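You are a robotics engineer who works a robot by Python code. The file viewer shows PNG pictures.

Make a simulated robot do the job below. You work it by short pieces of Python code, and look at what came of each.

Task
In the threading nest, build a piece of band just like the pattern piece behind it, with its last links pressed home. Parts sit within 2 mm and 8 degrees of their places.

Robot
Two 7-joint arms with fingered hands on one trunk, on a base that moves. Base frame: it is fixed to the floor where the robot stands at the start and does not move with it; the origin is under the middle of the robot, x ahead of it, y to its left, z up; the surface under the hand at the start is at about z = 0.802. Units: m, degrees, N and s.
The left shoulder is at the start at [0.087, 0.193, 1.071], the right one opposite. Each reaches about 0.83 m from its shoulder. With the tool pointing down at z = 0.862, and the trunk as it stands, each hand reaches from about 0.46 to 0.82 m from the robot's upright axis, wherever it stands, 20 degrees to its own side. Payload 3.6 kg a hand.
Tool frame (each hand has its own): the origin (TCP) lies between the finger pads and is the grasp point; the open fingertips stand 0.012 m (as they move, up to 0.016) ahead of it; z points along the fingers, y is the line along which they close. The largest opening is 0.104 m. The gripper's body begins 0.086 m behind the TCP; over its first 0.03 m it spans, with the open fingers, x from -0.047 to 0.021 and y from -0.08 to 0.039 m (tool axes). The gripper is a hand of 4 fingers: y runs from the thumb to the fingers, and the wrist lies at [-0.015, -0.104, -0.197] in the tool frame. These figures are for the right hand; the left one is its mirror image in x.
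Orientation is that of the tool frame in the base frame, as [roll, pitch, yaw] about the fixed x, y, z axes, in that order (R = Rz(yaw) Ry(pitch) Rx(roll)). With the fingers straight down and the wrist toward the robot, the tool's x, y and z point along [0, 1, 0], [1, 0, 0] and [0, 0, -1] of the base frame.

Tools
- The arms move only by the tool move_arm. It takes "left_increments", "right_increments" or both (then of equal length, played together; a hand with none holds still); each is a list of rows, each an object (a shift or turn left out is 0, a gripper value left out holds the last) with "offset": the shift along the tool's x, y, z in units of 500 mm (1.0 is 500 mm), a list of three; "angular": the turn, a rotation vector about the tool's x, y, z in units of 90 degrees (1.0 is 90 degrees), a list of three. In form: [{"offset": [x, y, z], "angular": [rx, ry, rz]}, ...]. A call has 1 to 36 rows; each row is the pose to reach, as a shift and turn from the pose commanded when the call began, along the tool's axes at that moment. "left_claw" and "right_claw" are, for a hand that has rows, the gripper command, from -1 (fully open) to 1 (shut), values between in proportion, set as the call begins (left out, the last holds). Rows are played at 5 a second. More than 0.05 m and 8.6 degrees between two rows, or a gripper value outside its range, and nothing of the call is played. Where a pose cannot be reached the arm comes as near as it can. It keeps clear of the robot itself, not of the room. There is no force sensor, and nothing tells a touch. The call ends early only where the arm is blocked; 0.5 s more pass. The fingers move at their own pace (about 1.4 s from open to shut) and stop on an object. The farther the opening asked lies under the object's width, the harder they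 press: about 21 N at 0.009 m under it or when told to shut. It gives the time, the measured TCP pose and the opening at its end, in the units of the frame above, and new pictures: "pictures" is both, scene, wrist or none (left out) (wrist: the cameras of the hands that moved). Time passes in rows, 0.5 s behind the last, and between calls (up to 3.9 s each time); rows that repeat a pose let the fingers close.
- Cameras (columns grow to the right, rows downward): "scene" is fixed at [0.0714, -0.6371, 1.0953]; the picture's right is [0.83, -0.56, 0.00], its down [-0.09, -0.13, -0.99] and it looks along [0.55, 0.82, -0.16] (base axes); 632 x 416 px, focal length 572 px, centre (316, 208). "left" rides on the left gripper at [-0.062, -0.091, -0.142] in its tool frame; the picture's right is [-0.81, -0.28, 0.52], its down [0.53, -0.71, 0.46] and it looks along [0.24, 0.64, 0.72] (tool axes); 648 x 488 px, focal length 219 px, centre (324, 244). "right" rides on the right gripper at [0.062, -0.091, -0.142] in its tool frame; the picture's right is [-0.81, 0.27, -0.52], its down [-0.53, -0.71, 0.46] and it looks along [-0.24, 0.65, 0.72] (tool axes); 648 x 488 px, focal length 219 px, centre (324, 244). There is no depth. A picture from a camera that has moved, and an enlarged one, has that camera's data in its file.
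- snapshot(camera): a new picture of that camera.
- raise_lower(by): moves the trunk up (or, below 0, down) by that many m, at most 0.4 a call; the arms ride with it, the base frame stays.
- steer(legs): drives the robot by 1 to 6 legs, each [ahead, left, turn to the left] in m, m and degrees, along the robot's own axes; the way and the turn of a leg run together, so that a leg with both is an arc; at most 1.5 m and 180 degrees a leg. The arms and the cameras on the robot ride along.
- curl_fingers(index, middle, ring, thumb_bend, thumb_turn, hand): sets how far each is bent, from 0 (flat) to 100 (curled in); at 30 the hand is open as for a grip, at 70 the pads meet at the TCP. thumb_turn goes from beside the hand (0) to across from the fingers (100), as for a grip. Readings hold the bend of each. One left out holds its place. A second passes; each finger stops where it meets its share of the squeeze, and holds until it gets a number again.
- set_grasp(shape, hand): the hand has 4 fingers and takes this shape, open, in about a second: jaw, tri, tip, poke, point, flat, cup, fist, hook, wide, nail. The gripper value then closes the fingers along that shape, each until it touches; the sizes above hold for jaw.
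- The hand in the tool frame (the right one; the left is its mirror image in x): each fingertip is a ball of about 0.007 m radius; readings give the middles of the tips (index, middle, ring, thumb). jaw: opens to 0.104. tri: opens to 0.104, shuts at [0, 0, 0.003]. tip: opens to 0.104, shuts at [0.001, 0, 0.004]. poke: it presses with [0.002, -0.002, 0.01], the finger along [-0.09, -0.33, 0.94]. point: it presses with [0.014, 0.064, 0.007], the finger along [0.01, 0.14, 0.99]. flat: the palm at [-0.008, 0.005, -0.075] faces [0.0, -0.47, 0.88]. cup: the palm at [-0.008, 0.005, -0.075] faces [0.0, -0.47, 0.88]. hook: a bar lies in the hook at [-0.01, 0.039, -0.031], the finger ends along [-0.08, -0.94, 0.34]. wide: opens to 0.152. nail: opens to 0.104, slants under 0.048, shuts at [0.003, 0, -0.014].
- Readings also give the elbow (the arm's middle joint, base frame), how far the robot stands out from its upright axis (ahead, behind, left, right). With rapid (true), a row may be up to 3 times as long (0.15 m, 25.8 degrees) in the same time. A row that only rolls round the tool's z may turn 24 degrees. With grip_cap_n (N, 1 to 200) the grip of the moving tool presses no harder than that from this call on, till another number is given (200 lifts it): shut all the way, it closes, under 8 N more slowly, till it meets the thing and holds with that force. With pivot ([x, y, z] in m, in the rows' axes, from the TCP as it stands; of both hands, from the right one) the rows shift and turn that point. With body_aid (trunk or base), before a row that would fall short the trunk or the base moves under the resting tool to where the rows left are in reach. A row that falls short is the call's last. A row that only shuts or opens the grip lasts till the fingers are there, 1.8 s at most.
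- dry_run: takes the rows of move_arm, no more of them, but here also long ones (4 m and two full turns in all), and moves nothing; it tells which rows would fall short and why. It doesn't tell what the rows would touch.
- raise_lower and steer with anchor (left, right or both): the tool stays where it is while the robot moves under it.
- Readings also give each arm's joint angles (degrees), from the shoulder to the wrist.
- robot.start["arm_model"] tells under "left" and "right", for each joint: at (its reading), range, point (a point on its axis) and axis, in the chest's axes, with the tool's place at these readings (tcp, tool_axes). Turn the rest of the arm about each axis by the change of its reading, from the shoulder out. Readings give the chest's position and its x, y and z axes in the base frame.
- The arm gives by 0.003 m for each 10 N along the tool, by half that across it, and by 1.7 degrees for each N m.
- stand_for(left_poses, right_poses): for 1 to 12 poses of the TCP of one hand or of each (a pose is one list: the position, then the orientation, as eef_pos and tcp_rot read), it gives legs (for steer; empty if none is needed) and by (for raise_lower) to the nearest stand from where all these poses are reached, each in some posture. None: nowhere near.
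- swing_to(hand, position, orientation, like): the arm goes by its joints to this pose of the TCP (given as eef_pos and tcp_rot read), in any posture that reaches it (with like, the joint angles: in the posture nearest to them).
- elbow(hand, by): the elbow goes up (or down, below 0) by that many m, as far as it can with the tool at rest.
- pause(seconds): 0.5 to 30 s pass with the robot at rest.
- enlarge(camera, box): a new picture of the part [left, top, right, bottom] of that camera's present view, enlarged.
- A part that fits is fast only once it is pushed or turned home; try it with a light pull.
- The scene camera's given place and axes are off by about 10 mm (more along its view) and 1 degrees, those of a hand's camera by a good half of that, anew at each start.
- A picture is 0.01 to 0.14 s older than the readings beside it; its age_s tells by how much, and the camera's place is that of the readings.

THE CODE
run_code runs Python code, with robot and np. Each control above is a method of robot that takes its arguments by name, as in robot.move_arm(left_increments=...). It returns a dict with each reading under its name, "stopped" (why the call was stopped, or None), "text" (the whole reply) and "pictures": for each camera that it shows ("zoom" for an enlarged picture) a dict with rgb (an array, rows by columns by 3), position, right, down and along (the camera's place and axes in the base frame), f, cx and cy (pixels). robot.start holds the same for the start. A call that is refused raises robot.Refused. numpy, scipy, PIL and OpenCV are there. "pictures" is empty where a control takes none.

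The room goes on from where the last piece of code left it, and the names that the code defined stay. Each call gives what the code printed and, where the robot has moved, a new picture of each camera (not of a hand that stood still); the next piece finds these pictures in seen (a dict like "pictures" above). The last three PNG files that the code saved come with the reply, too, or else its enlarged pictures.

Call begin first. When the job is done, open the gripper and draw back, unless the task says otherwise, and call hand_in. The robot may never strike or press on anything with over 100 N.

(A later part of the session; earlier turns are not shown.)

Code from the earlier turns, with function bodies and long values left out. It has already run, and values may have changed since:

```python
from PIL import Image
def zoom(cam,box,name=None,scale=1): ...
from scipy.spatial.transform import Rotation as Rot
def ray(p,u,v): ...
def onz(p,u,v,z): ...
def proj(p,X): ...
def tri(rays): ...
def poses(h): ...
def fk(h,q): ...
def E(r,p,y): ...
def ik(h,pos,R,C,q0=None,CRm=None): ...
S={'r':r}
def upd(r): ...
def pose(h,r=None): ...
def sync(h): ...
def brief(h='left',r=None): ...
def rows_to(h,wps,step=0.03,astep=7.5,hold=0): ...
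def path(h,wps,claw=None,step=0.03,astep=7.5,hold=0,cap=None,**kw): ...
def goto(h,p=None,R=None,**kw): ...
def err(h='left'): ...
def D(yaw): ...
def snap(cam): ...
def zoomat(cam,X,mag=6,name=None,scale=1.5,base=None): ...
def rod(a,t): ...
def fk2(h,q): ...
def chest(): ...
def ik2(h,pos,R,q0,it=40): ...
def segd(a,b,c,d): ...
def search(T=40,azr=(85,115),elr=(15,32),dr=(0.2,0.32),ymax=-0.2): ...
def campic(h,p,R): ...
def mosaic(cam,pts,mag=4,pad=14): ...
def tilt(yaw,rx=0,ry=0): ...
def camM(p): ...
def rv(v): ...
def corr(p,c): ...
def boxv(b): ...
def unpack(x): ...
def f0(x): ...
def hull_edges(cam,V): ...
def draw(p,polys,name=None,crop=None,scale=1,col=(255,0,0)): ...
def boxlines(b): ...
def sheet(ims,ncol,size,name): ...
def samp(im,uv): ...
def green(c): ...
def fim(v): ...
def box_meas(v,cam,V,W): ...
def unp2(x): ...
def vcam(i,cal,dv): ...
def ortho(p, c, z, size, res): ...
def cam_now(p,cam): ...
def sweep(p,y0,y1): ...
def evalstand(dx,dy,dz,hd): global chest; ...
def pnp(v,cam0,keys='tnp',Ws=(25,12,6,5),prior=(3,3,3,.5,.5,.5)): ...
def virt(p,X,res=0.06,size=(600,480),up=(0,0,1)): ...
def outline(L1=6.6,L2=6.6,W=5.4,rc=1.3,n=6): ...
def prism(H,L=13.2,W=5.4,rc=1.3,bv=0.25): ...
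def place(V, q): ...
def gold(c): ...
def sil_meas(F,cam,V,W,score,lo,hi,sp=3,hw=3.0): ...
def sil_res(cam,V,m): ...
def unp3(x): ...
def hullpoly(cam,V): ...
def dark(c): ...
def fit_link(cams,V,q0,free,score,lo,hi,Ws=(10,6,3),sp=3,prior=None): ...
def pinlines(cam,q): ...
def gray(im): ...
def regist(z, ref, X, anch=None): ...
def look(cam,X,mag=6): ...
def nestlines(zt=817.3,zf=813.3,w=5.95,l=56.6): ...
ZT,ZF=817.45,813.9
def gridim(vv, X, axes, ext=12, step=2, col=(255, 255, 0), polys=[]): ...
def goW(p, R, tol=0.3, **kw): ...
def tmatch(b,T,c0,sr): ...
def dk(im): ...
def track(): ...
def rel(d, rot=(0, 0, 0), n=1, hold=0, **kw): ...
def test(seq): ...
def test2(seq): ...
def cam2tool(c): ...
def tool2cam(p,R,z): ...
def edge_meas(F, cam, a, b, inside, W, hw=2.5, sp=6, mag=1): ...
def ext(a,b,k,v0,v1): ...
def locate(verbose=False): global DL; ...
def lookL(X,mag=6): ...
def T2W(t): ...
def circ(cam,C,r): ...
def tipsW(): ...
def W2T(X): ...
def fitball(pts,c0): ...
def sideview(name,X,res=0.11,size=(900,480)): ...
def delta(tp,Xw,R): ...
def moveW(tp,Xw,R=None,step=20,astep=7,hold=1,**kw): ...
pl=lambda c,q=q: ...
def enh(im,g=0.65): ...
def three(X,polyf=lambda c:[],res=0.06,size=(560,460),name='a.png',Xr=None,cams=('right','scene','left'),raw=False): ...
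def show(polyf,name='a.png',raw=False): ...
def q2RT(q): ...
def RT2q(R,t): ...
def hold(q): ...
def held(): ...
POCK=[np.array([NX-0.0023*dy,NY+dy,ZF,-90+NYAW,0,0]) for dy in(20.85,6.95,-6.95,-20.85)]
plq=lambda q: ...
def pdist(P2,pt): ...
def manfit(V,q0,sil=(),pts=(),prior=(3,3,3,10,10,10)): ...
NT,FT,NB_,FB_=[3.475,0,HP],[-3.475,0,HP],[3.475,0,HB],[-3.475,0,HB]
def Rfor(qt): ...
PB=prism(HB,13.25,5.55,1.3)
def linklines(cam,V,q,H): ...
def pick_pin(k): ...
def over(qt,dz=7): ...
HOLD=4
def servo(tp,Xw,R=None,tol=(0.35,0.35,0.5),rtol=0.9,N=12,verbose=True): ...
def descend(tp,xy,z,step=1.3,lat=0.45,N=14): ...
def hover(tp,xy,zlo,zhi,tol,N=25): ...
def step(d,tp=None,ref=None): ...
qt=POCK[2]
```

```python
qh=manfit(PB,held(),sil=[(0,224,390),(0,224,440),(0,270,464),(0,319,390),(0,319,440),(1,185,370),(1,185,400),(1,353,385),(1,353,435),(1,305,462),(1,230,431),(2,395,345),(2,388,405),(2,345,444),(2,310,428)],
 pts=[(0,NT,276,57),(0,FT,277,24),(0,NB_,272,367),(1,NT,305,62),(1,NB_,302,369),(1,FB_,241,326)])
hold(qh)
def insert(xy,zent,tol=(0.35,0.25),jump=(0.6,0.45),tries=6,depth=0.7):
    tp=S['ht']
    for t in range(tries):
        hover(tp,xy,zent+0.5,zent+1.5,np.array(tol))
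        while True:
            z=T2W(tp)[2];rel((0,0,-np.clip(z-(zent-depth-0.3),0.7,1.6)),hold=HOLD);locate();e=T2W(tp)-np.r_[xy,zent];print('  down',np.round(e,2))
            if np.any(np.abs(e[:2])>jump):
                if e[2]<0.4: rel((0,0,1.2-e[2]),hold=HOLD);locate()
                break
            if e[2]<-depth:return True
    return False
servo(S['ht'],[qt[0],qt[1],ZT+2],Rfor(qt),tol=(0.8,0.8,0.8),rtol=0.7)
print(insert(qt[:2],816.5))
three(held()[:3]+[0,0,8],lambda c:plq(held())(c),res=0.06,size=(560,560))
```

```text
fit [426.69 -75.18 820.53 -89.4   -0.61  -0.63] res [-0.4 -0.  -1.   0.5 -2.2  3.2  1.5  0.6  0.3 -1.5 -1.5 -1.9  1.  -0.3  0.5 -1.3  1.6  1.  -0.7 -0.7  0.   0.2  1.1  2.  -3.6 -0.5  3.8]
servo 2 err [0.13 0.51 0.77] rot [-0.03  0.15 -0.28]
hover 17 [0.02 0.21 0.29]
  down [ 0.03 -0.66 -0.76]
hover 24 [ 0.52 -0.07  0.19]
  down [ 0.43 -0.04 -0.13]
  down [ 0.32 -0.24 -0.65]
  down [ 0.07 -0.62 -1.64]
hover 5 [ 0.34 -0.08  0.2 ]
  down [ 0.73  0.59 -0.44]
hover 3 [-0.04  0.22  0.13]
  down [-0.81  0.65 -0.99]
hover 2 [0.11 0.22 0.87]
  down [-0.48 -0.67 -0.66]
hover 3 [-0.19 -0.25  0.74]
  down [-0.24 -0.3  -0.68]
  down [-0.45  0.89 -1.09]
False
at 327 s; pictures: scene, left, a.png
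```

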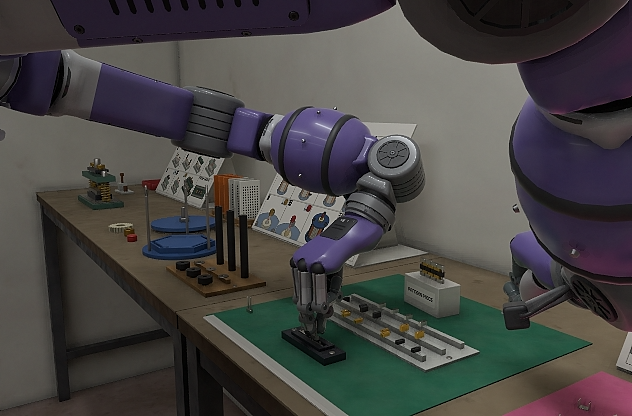

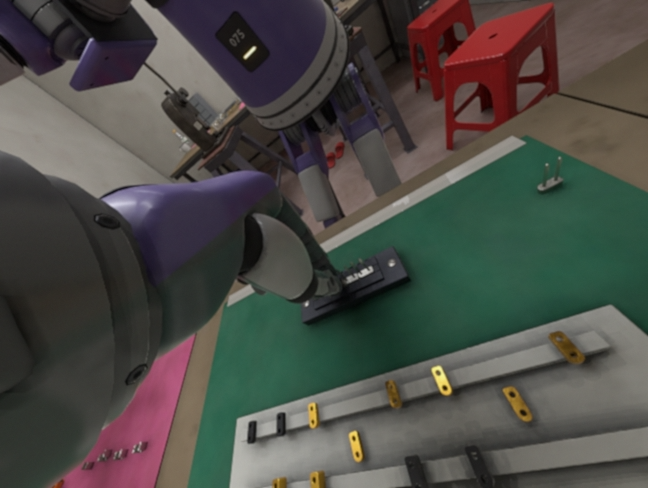

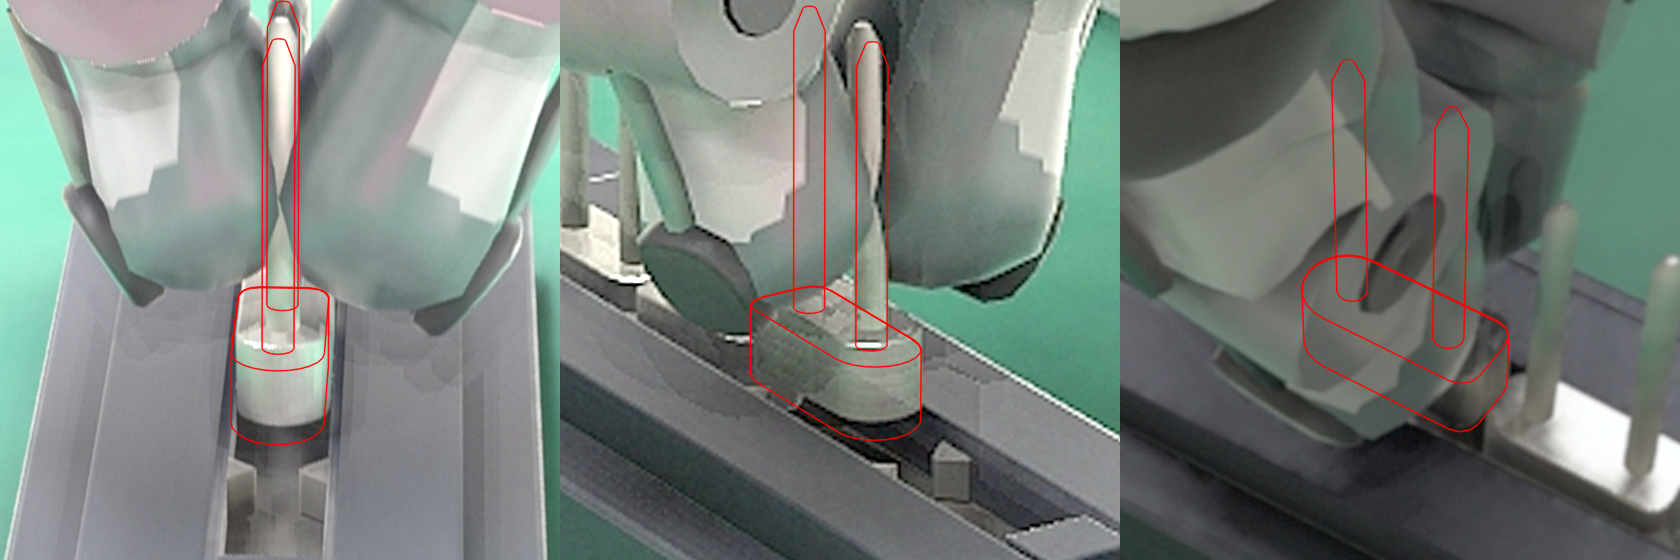

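```python
rel((0,-4,14),n=3,hold=HOLD);locate()
def logrun(seq):
    out=[];C=np.array([-0.5,1.6,10.]);P0=T2W(C);R0=S['Rw'].copy();cum=np.zeros(3)
    for d in seq:
        r=rel(d,hold=HOLD);locate();cum+=d
        out.append(np.r_[cum,T2W(C)-P0,np.degrees(Rot.from_matrix(S['Rw']@R0.T).as_rotvec()),r['left_joint angles'],np.array(r['left_eef_pos'])*1e3-S['pw']])
    return np.array(out)
np.set_printoptions(precision=2,linewidth=200)
o1=logrun([(0,0,-0.25)]*20+[(0,0,0.25)]*12);print(o1)
o2=logrun([(0,-0.25,0)]*14+[(0,0.25,0)]*10);print(o2)
C,CRm=chest();p,R,pts,ax=fk2('left',np.array(S['r']['left_joint angles']));print((CRm@np.cross(ax,p-pts).T).T*1e3*np.radians(0.1),(CRm@ax.T).T)
Image.fromarray(np.zeros((8,8,3),np.uint8)).save('a.png')
```

```text
-0.01    0.01    0.    104.4    26.1   -89.     75.8   118.1   -98.3  -112.3    -3.93   -1.31   -1.11]
 [   0.      0.     -2.     -0.06   -0.02   -1.15    0.01    0.01   -0.01  104.3    26.3   -89.     76.2   118.1   -98.2  -112.2    -2.68   -1.21   -0.15]
 [   0.      0.     -2.25    0.69   -0.56   -2.2     0.01    0.     -0.01  104.2    26.    -89.     75.7   118.    -98.2  -112.4    -2.73   -0.07   -1.5 ]
 [   0.      0.     -2.5     0.75   -0.51   -2.16    0.      0.     -0.    104.2    26.1   -89.     75.7   118.    -98.2  -112.4    -2.69   -0.12   -1.55]
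 [   0.      0.     -2.75    1.27    0.35   -3.21    0.      0.01   -0.    104.2    26.1   -89.1    75.6   117.9   -98.3  -112.6    -3.12    0.23   -1.29]
 [   0.      0.     -3.      1.29    0.31   -3.15    0.      0.     -0.01  104.2    26.1   -89.1    75.6   117.9   -98.3  -112.6    -3.13    0.26   -1.35]
 [   0.      0.     -3.25   -0.1     0.05   -3.22    0.01    0.01    0.    104.1    26.2   -89.     76.    117.9   -98.1  -112.4    -2.54   -0.67   -1.29]
 [   0.      0.     -3.5    -0.1     0.01   -3.18    0.01    0.01   -0.01  104.1    26.2   -89.     76.    117.9   -98.1  -112.4    -2.54   -0.64   -1.32]
 [   0.      0.     -3.75   -0.11    0.     -3.19    0.01    0.01   -0.01  104.1    26.2   -89.     76.    117.9   -98.1  -112.4    -2.63   -0.63   -1.32]
 [   0.      0.     -4.     -0.1     0.02   -3.19    0.      0.01   -0.01  104.1    26.2   -89.     76.    117.9   -98.1  -112.4    -2.64   -0.64   -1.32]
 [   0.      0.     -4.25    0.72   -0.55   -3.19   -0.01    0.02   -0.    104.1    26.    -89.     75.7   117.8   -98.2  -112.5    -3.16   -0.27   -1.12]
 [   0.      0.     -4.5     0.7    -0.54   -3.23    0.01    0.     -0.    104.1    26.    -89.     75.7   117.8   -98.2  -112.5    -3.15   -0.29   -1.08]
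 [   0.      0.     -4.75    0.7    -0.54   -3.23    0.01    0.01   -0.    104.1    26.    -89.     75.7   117.8   -98.2  -112.5    -3.15   -0.28   -1.08]
 [   0.      0.     -5.     -0.14    0.02   -4.25    0.01    0.01   -0.    104.     26.2   -89.     75.9   117.8   -98.1  -112.4    -3.61   -0.25   -1.45]
 [   0.      0.     -4.75    0.68   -0.55   -4.24   -0.      0.02   -0.01  104.     26.    -89.     75.6   117.7   -98.2  -112.6    -2.83    0.22   -0.56]
 [   0.      0.     -4.5     0.68   -0.52   -4.26    0.      0.02   -0.01  104.     26.    -89.     75.6   117.7   -98.2  -112.6    -2.83    0.2    -0.54]
 [   0.      0.     -4.25    1.23    0.36   -4.27   -0.      0.01    0.    104.     26.1   -89.     75.5   117.7   -98.2  -112.7    -2.67    0.62    0.37]
 [   0.      0.     -4.      1.21    0.33   -4.28   -0.      0.     -0.01  104.     26.1   -89.     75.5   117.7   -98.2  -112.7    -2.65    0.65    0.37]
 [   0.      0.     -3.75    0.45    0.89   -3.26   -0.      0.      0.    104.     26.3   -88.9    75.9   117.8   -98.2  -112.5    -2.59   -0.02   -0.95]
 [   0.      0.     -3.5     0.67   -0.6    -3.32    0.01    0.01   -0.01  104.     26.    -88.9    75.7   117.8   -98.3  -112.4    -3.21   -0.22   -0.68]
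 [   0.      0.     -3.25    0.7    -0.51   -3.32    0.01    0.      0.    104.     26.    -88.9    75.7   117.8   -98.3  -112.4    -3.14   -0.21   -0.69]
 [   0.      0.     -3.     -0.15    0.05   -3.37    0.01    0.01   -0.    104.     26.2   -88.9    76.    117.7   -98.2  -112.3    -2.3     0.03   -0.54]
 [   0.      0.     -2.75    0.68   -0.54   -2.37    0.      0.01   -0.01  104.1    26.1   -88.8    75.7   117.8   -98.3  -112.3    -3.53   -0.09   -0.54]
 [   0.      0.     -2.5     0.69   -0.48   -2.39   -0.      0.02   -0.    104.1    26.1   -88.8    75.7   117.8   -98.3  -112.3    -3.53   -0.04   -0.51]
 [   0.      0.     -2.25    1.27    0.38   -1.35    0.     -0.01   -0.    104.2    26.2   -88.7    75.8   117.8   -98.5  -112.4    -2.41   -1.1    -0.45]
 [   0.      0.     -2.      1.24    0.31   -1.39    0.     -0.     -0.    104.2    26.2   -88.7    75.8   117.8   -98.5  -112.4    -2.38   -1.03   -0.41]]
[[   0.     -0.25    0.     -0.6    -0.82   -0.04   -0.01    0.01   -0.    104.1    26.1   -88.7    75.8   117.8   -98.4  -112.2    -3.68   -0.21   -0.87]
 [   0.     -0.5     0.     -1.42   -0.27   -1.06   -0.01    0.02    0.    104.     26.2   -88.7    76.1   117.7   -98.3  -112.2    -2.36    0.14   -0.65]
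 [   0.     -0.75    0.     -1.42   -0.31   -1.05    0.      0.01   -0.    104.     26.2   -88.7    76.1   117.7   -98.3  -112.2    -2.36    0.18   -0.67]
 [   0.     -1.      0.     -1.43   -0.31   -1.05    0.      0.01   -0.    104.     26.2   -88.7    76.1   117.7   -98.3  -112.2    -2.35    0.18   -0.66]
 [   0.     -1.25    0.     -1.41   -0.32   -1.05    0.      0.02   -0.01  104.     26.2   -88.7    76.1   117.7   -98.3  -112.2    -2.37    0.19   -0.66]
 [   0.     -1.5     0.     -1.13   -1.7    -0.05   -0.01    0.02   -0.    104.1    26.    -88.7    75.9   117.8   -98.4  -112.1    -3.55    0.67   -0.96]
 [   0.     -1.75    0.     -0.32   -2.3    -0.05    0.      0.     -0.    104.1    25.8   -88.6    75.6   117.8   -98.5  -112.2    -2.36   -0.63   -1.46]
 [   0.     -2.      0.     -0.34   -2.29   -0.08    0.      0.01   -0.    104.1    25.8   -88.6    75.6   117.8   -98.5  -112.2    -2.44   -0.64   -1.53]
 [   0.     -2.25    0.     -0.33   -2.27   -0.07   -0.      0.01   -0.    104.1    25.8   -88.6    75.6   117.8   -98.5  -112.2    -2.45   -0.66   -1.54]
 [   0.     -2.5     0.      0.21   -1.42   -1.1    -0.      0.02   -0.    104.     25.9   -88.7    75.4   117.7   -98.5  -112.4    -3.39   -0.41   -0.01]
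 [   0.     -2.75    0.      0.23   -1.46   -1.08   -0.      0.01   -0.    104.     25.9   -88.7    75.4   117.7   -98.5  -112.4    -3.41   -0.38   -0.03]
 [   0.     -3.      0.      0.23   -1.42   -0.05   -0.01    0.      0.    104.1    25.9   -88.6    75.5   117.7   -98.6  -112.3    -3.61    0.38   -1.26]
 [   0.     -3.25    0.     -0.35   -2.31   -1.13    0.01    0.01   -0.01  104.     25.8   -88.6    75.5   117.7   -98.4  -112.3    -3.93    0.57   -0.98]
 [   0.     -3.5     0.     -0.34   -2.29   -1.1     0.01    0.01   -0.01  104.     25.8   -88.6    75.5   117.7   -98.4  -112.3    -3.94    0.56   -1.01]
 [   0.     -3.25    0.     -0.3    -2.27   -0.1     0.01    0.     -0.    104.     25.8   -88.5    75.6   117.7   -98.5  -112.2    -4.18   -0.07   -1.71]
 [   0.     -3.      0.     -0.33   -2.27   -0.12   -0.      0.01   -0.    104.     25.8   -88.5    75.6   117.7   -98.5  -112.2    -4.25   -0.07   -1.69]
 [   0.     -2.75    0.     -0.33   -2.3    -0.12    0.      0.01   -0.    104.     25.8   -88.5    75.6   117.7   -98.5  -112.2    -4.25   -0.03   -1.69]
 [   0.     -2.5     0.     -0.33   -2.28   -0.12    0.      0.01   -0.    104.     25.8   -88.5    75.6   117.7   -98.5  -112.2    -4.25   -0.05   -1.7 ]
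 [   0.     -2.25    0.     -0.34   -2.28   -0.12    0.      0.01   -0.    104.     25.8   -88.5    75.6   117.7   -98.5  -112.2    -4.24   -0.05   -1.69]
 [   0.     -2.      0.     -0.33   -2.29   -0.11    0.      0.01   -0.    104.     25.8   -88.5    75.6   117.7   -98.5  -112.2    -4.25   -0.04   -1.7 ]
 [   0.     -1.75    0.      0.22   -1.4    -0.13   -0.      0.01    0.    104.     25.9   -88.5    75.5   117.7   -98.6  -112.3    -3.21    0.57    0.02]
 [   0.     -1.5     0.      0.22   -1.45   -0.14    0.     -0.      0.    104.     25.9   -88.5    75.5   117.7   -98.6  -112.3    -3.2     0.62    0.02]
 [   0.     -1.25    0.      0.22   -1.43   -0.12   -0.      0.      0.    104.     25.9   -88.5    75.5   117.7   -98.6  -112.3    -3.2     0.6     0.01]
 [   0.     -1.      0.      0.22   -1.42   -0.12   -0.     -0.      0.    104.     25.9   -88.5    75.5   117.7   -98.6  -112.3    -3.2     0.59    0.01]]
[[ 0.53 -0.11  0.63]
 [ 0.34  0.7  -0.05]
 [ 0.21 -0.37  0.45]
 [-0.41 -0.16  0.1 ]
 [-0.28 -0.18  0.19]
 [ 0.14 -0.34 -0.1 ]
 [-0.03  0.06  0.02]] [[-0.2  -0.98  0.  ]
 [ 0.26 -0.05  0.97]
 [-0.94 -0.25  0.23]
 [-0.25  0.03 -0.97]
 [-0.47  0.87  0.14]
 [-0.64 -0.44  0.63]
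 [ 0.68  0.07  0.73]]
at 391 s; pictures: scene, left, a.png
```

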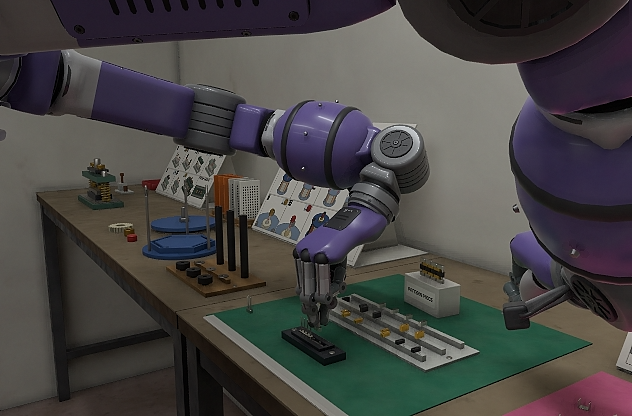

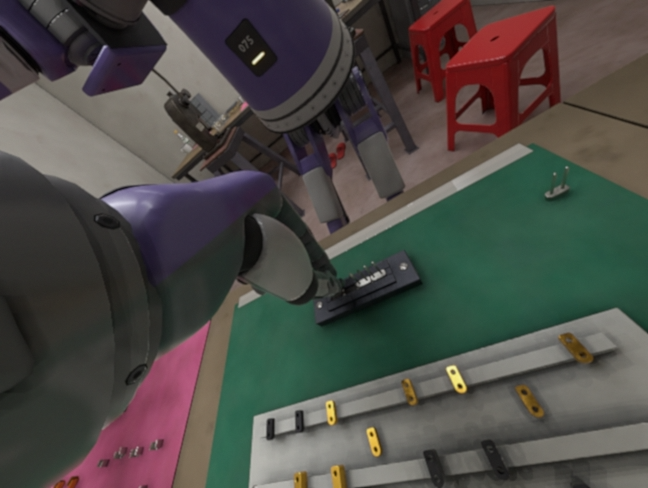

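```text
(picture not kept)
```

```python
LA=np.array([[0.825,-0.565,0],[0.565,0.825,0],[0,0,1.]])
def zrun(seq,hold=2):
    o=[]
    for d in seq:
        rel(d,hold=hold);locate();CUM[:]+=d;o.append(np.r_[LA@CUM,LA@(S['pw']-PW0)])
    return np.array(o)
CUM=np.zeros(3);PW0=S['pw'].copy()
oa=zrun([(0,0,-1),(0,0,-1),(0,0,1),(0,0,1)]*6)
print(np.round(oa[:,3:].T,1));m=(oa[:,3:]-oa[:,:3]).mean(0);print(m)
sft=LA.T@np.r_[np.round(m[:2])-m[:2],np.round(m[2])-m[2]]
ob=zrun([sft+[0,0,1]]+[(0,0,-1),(0,0,-1),(0,0,1),(0,0,1)]*6)
print(np.round(ob[:,3:].T,1));print(np.round(ob[:,2],1));print((ob[:,3:]-ob[:,:3]).mean(0))
Image.fromarray(np.zeros((8,8,3),np.uint8)).save('a.png')
```

```text
[[-0.   0.  -0.9 -1.  -1.  -1.9 -2.  -1.9 -0.9 -0.9 -0.9 -0.9 -0.9 -0.9 -0.9 -1.4 -1.5 -1.5 -1.4 -1.4 -1.4 -1.4 -1.4 -0.5]
 [-0.  -0.1 -0.1 -0.  -0.   1.   0.9 -0.  -0.1 -0.1 -0.  -0.   0.  -0.  -0.1  0.   0.  -0.  -1.1 -1.2 -0.1 -0.1 -1.2 -1. ]
 [-2.1 -3.1 -2.1 -0.  -1.1 -3.1 -2.1 -1.1 -2.1 -2.1 -2.1 -0.1 -1.1 -2.2 -1.2 -0.7 -1.9 -2.9 -1.9 -0.9 -1.9 -1.9 -0.9  0.1]]
[-1.13 -0.13 -0.6 ]
[[-0.5 -1.4 -1.4 -1.4 -1.5 -1.4 -1.4 -0.5 -0.5 -0.4 -0.5 -0.5  0.5 -0.5 -0.6 -0.5 -0.5 -0.6 -0.7 -1.5 -1.6 -1.6 -1.6 -1.6 -0.6]
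 [-1.1 -0.1 -0.  -0.2 -0.1  0.  -0.  -0.1 -0.   0.9  1.  -0.   0.  -0.1 -0.  -0.2 -0.1  0.9  1.   0.9  0.9  0.9  0.9  0.8  0.9]
 [ 1.2 -0.9 -1.9 -0.9  0.1 -0.9 -2.  -1.   0.1 -0.9 -0.9 -1.   0.  -1.1 -2.1 -1.1  0.  -1.1 -2.2 -1.1 -0.1 -1.2 -2.3 -1.2 -0.2]]
[ 0.6 -0.4 -1.4 -0.4  0.6 -0.4 -1.4 -0.4  0.6 -0.4 -1.4 -0.4  0.6 -0.4 -1.4 -0.4  0.6 -0.4 -1.4 -0.4  0.6 -0.4 -1.4 -0.4  0.6]
[-1.04  0.16 -0.54]
at 425 s; pictures: scene, a.png
```

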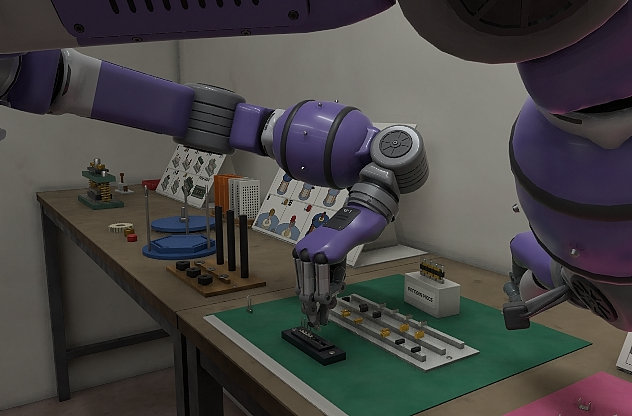

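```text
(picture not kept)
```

```python
R0=S['Rw'].copy();PW0=S['pw'].copy();o=[];cr=np.zeros(3)
for rot in [(0.15,0,0)]*8+[(0,0.15,0)]*8+[(-1.2,-1.2,0)]+[(0,0,0.2)]*5+[(0,0,-1)]:
    r=rel((0,0,0),rot,hold=3);locate();cr+=rot
    o.append(np.r_[cr,np.degrees(Rot.from_matrix(S['Rw']@R0.T).as_rotvec()),LA@(S['pw']-PW0),np.array(r['chest position'])*1e3])
print(np.array(o))
Image.fromarray(np.zeros((8,8,3),np.uint8)).save('a.png')
```

```text
[[   0.15    0.      0.      0.01    0.     -0.01    0.01   -0.13   -0.1    39.    -81.2  1165.8 ]
 [   0.3     0.      0.      0.42   -0.28   -0.01   -0.94    0.11   -0.11   39.    -81.2  1165.8 ]
 [   0.45    0.      0.      0.43   -0.28   -0.01   -0.95   -0.91   -0.13   39.    -81.1  1165.8 ]
 [   0.6     0.      0.      0.42   -0.27   -0.01   -0.95   -0.92   -0.11   39.    -81.2  1165.8 ]
 [   0.75    0.      0.      0.7     0.14   -0.02   -1.13    0.11    0.91   39.    -81.2  1165.8 ]
 [   0.9     0.      0.      1.11   -0.16   -0.02   -0.15    0.34    0.91   39.    -81.1  1165.8 ]
 [   1.05    0.      0.      1.11   -0.16   -0.02   -0.15    0.26    0.88   39.    -81.2  1165.8 ]
 [   1.2     0.      0.      1.1    -0.14   -0.02   -0.16    0.32    0.9    39.    -81.2  1165.8 ]
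 [   1.2     0.15    0.      1.1    -0.14   -0.02   -0.15    0.3     0.9    39.    -81.2  1165.8 ]
 [   1.2     0.3     0.      1.39    0.28   -0.04   -0.33   -0.81   -0.14   39.    -81.2  1165.8 ]
 [   1.2     0.45    0.      1.39    0.27   -0.03   -0.31   -0.71   -0.09   39.    -81.2  1165.8 ]
 [   1.2     0.6     0.      1.39    0.27   -0.03   -0.33   -0.74   -0.11   39.    -81.2  1165.8 ]
 [   1.2     0.75    0.      1.3     0.67   -0.03   -0.48   -0.81    0.46   39.    -81.1  1165.8 ]
 [   1.2     0.9     0.      1.31    0.66   -0.02   -0.39   -0.75    0.53   39.    -81.2  1165.8 ]
 [   1.2     1.05    0.      1.31    0.66   -0.03   -0.42   -0.77    0.51   39.    -81.2  1165.8 ]
 [   1.2     1.2     0.      1.16    1.35   -0.03   -0.6    -0.14    0.39   39.    -81.2  1165.8 ]
 [   0.      0.      0.      0.32    0.1    -0.02   -0.12   -0.06   -0.6    39.    -81.1  1165.8 ]
 [   0.      0.      0.2     0.33    0.1    -0.02   -0.11   -0.05    0.41   39.    -81.2  1165.8 ]
 [   0.      0.      0.4     0.05   -0.31    0.49    0.07   -0.08    0.36   39.    -81.1  1165.8 ]
 [   0.      0.      0.6     0.04   -0.3     0.49    0.06   -0.      0.39   39.    -81.2  1165.8 ]
 [   0.      0.      0.8     0.06   -0.28    0.99    0.11   -1.08    0.41   39.    -81.2  1165.8 ]
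 [   0.      0.      1.      0.07   -0.3     1.      0.13   -1.02    0.38   39.    -81.2  1165.8 ]
 [   0.      0.      0.      0.3     0.12    0.23   -0.21   -0.98    0.41   39.    -81.1  1165.8 ]]
at 446 s; pictures: scene, a.png
```

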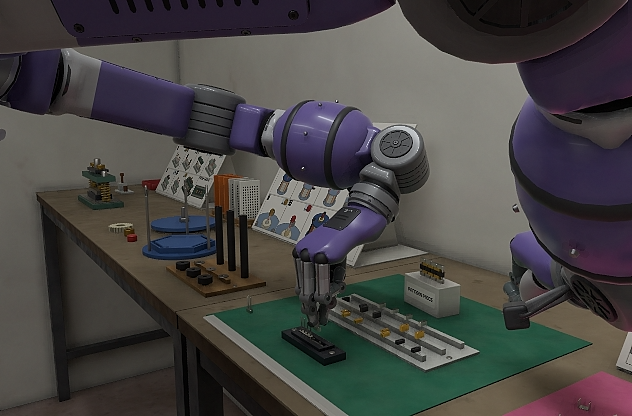

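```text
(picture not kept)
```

```python
np.set_printoptions(precision=2,suppress=True,linewidth=160)
moveW(S['ht'],[qt[0],qt[1]-1,826],Rfor(qt),hold=HOLD);moveW(S['ht'],[qt[0],qt[1]-0.5,820],None,hold=HOLD)
three(held()[:3]+[0,0,10],plq(held()),res=0.06,size=(560,560),raw=True)
```

```text
at 448 s; pictures: scene, left, a.png
```

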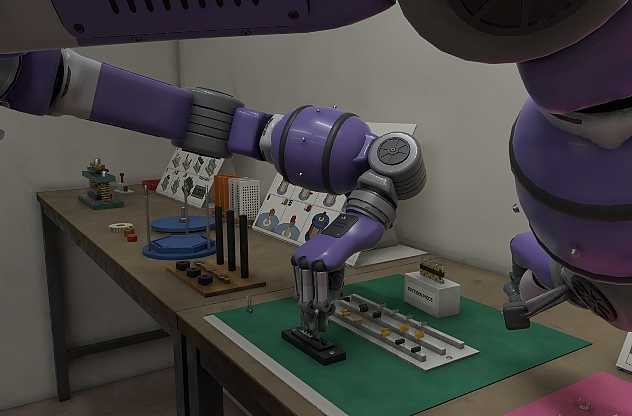

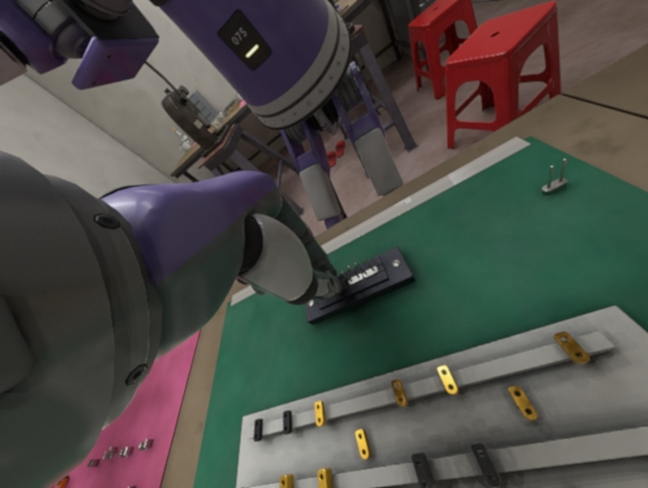

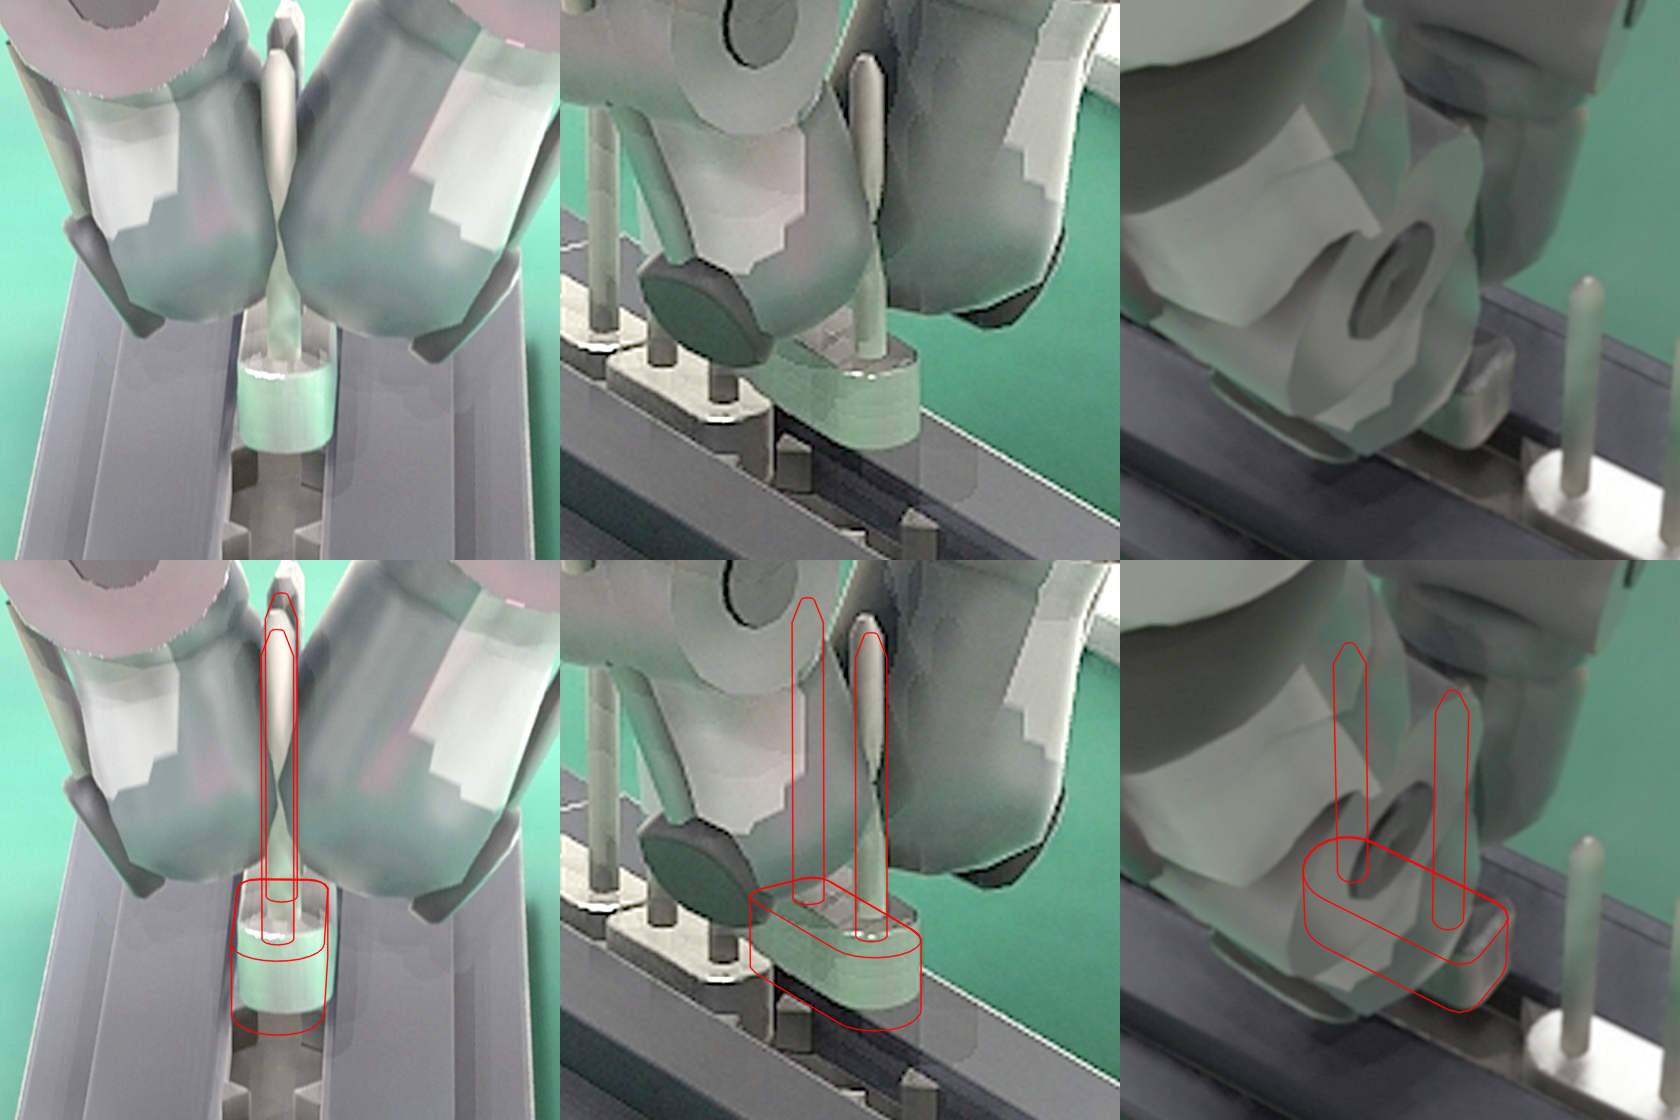

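```python
qh=manfit(PB,held(),sil=[(0,238,385),(0,240,430),(0,287,454),(0,335,380),(0,333,430),(1,190,385),(1,359,375),(1,359,420),(1,315,450),(1,240,420),(2,397,350),(2,390,405),(2,345,449),(2,310,433)],
 pts=[(0,NT,277,49),(0,FT,282,20),(0,NB_,284,356),(1,NT,307,54),(1,NB_,312,354)])
hold(qh)
def hover2(qt,zlo,zhi,tol=(0.25,0.2),tmax=1.5,N=30,meas=None,ytol=1.0):
    tp=S['ht'];tol=np.array(tol)
    for k in range(N):
        tp=S['ht'];P_=T2W(tp);e=np.r_[qt[:2]-P_[:2],(zlo+zhi)/2-P_[2]]
        rot=np.degrees(Rot.from_matrix(Rfor(qt)@S['Rw'].T).as_rotvec())  # turn that would make it exact
        h=np.radians(1)*(S['pw'][2]+22-P_[2])   # mm per degree
        J=np.array([[0,-h],[h,0]])
        okz=zlo<=P_[2]<=zhi;okr=np.linalg.norm(rot[:2])<tmax and abs(rot[2])<ytol
        if np.all(np.abs(e[:2])<tol) and okz and okr:break
        e0=LA[:2,:2]@(e[:2]-J@rot[:2]);lim=max(0.55,min(0.7,h*tmax*0.7))
        want=np.linalg.solve(J,e[:2])
        if np.abs(e0).max()>lim or not okz or np.linalg.norm(want-rot[:2])>tmax:
            # translate (and take out tilt if it is too large)
            dr=np.zeros(3)
            if not okr: dr=rot.copy();d=e[:2]-J@rot[:2]
            else: d=LA[:2,:2].T@np.where(np.abs(e0)>0.5,e0,0) if np.abs(e0).max()>0.5 else e[:2]*0.5
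            g=1 if np.linalg.norm(d)>1.6 else 0.75
            rel(np.r_[d*g,0 if okz and abs(e[2])<0.3 else e[2]*(1 if abs(e[2])>1.5 else 0.75)],dr,hold=HOLD)
        else: rel((0,0,0),np.r_[want*0.9,rot[2] if abs(rot[2])>=ytol*0.7 else 0],hold=HOLD)
        locate()
        if meas:meas()
    else:k=N
    print('hover',k,'err',np.round(T2W(S['ht'])-np.r_[qt[:2],zlo],2),'tilt',np.round(-rot,2));return k<N
servo(S['ht'],[qt[0],qt[1],ZT+2],Rfor(qt),tol=(0.8,0.8,0.8),rtol=0.8)
hover2(qt,817.2,818.3)
three(held()[:3]+[0,0,8],lambda c:plq(held())(c),res=0.06,size=(560,560))
```

```text
fit [428.67 -76.34 821.91 -89.65   1.05   0.27] res [-0.   0.9 -0.5 -1.  -1.3  0.4  1.1  1.6 -1.  -1.6 -3.2  1.5 -0.1  1.   1.1  1.6 -0.6 -6.1  0.1  1.6 -0.6  0.7 -1.8 -0.3]
servo 2 err [-0.46  0.51 -0.1 ] rot [-0.27 -0.1  -0.27]
hover 6 err [ 0.09 -0.19  0.84] tilt [ 0.14 -0.36 -0.27]
at 457 s; pictures: scene, left, a.png
```

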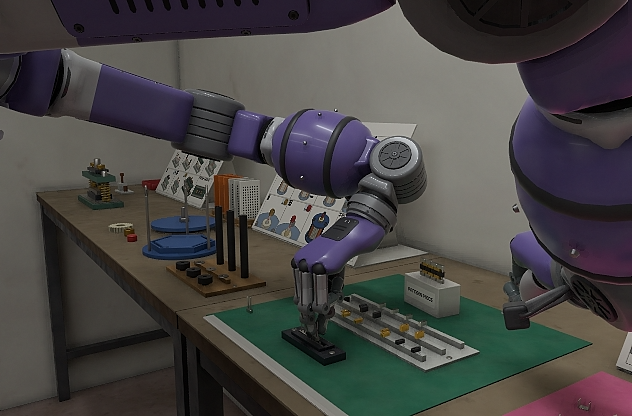

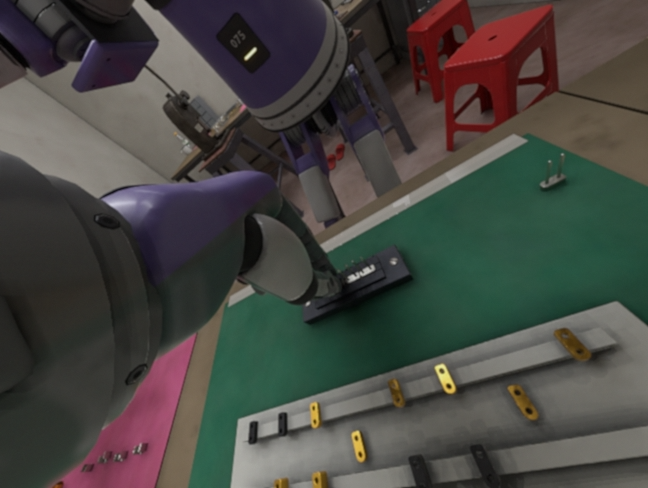

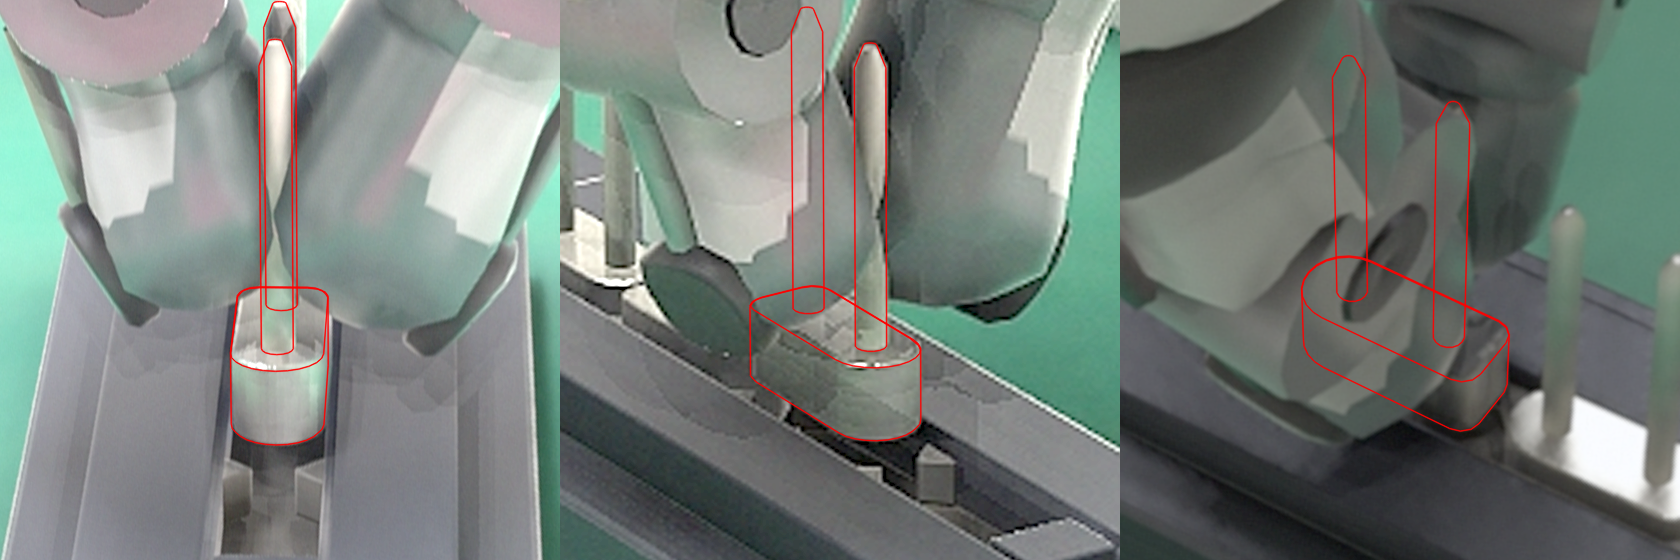

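```python
step((0,0,-3.2))
three(held()[:3]+[0,0,8],lambda c:plq(held())(c),res=0.06,size=(560,560))
```

```text
[ 0.   0.  -3.2] -> [ 0.02 -0.24  1.41]
at 458 s; pictures: scene, left, a.png
```

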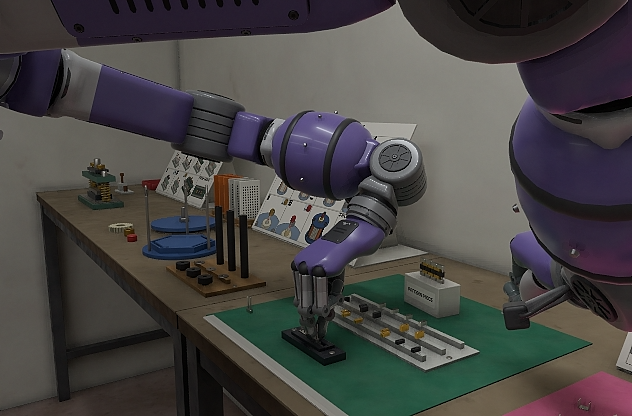

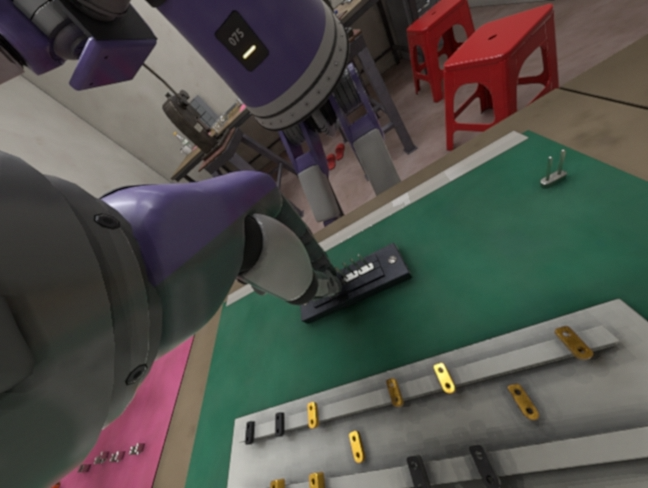

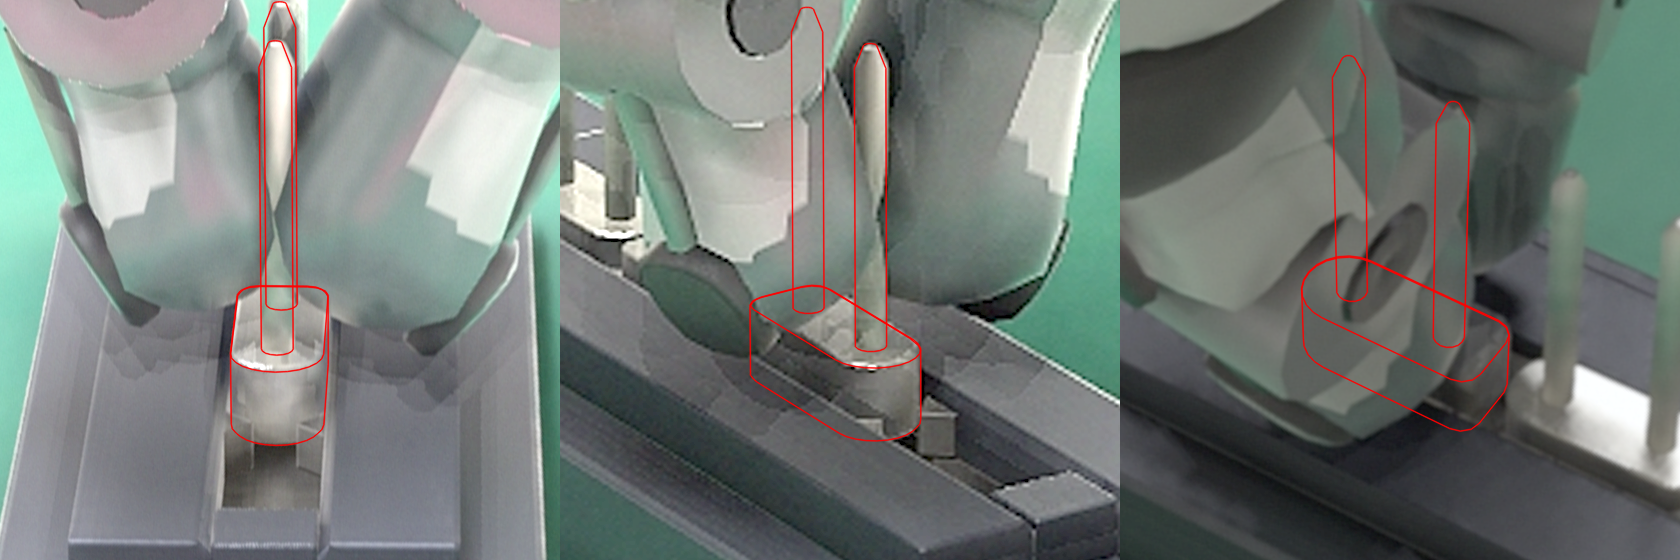

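```python
step((0,0,-0.9))
rel((0,0,0),claw=0.75,hold=5);rel((0,0,32),n=5,hold=HOLD);locate()
three(qt[:3]+[0,8,10],lambda c:plq(qt)(c),res=0.07,size=(560,500),name='b.png')
pick_pin(1);qt=POCK[3];over(qt);upd(robot.pause(seconds=0.7));locate()
three(held()[:3]+[0,0,10],plq(held()),res=0.06,size=(560,560),raw=True)
```

```text
[ 0.   0.  -0.9] -> [-0.02 -0.26  0.42]
servo 2 err [ 0.42  0.29 -0.93] rot [ 0.18 -0.34 -0.01]
servo 4 err [-0.05 -0.13 -0.36] rot [ 0.07  0.4  -0.12]
left t 476.8 pos [0.4223, 0.0961, 0.8356] rot [172.6, -0.4, -81.1] w 0.0 tips [-0.002, -0.0003, 0.0032] [0.0002, -0.0065, 0.0028] stop None
servo 1 err [-0.92 -0.77  0.55] rot [-0.3   0.35  0.41]
[428.14 -89.34 820.3  -89.95  -0.07   0.11]
at 488 s; pictures: scene, left, b.png, a.png
```

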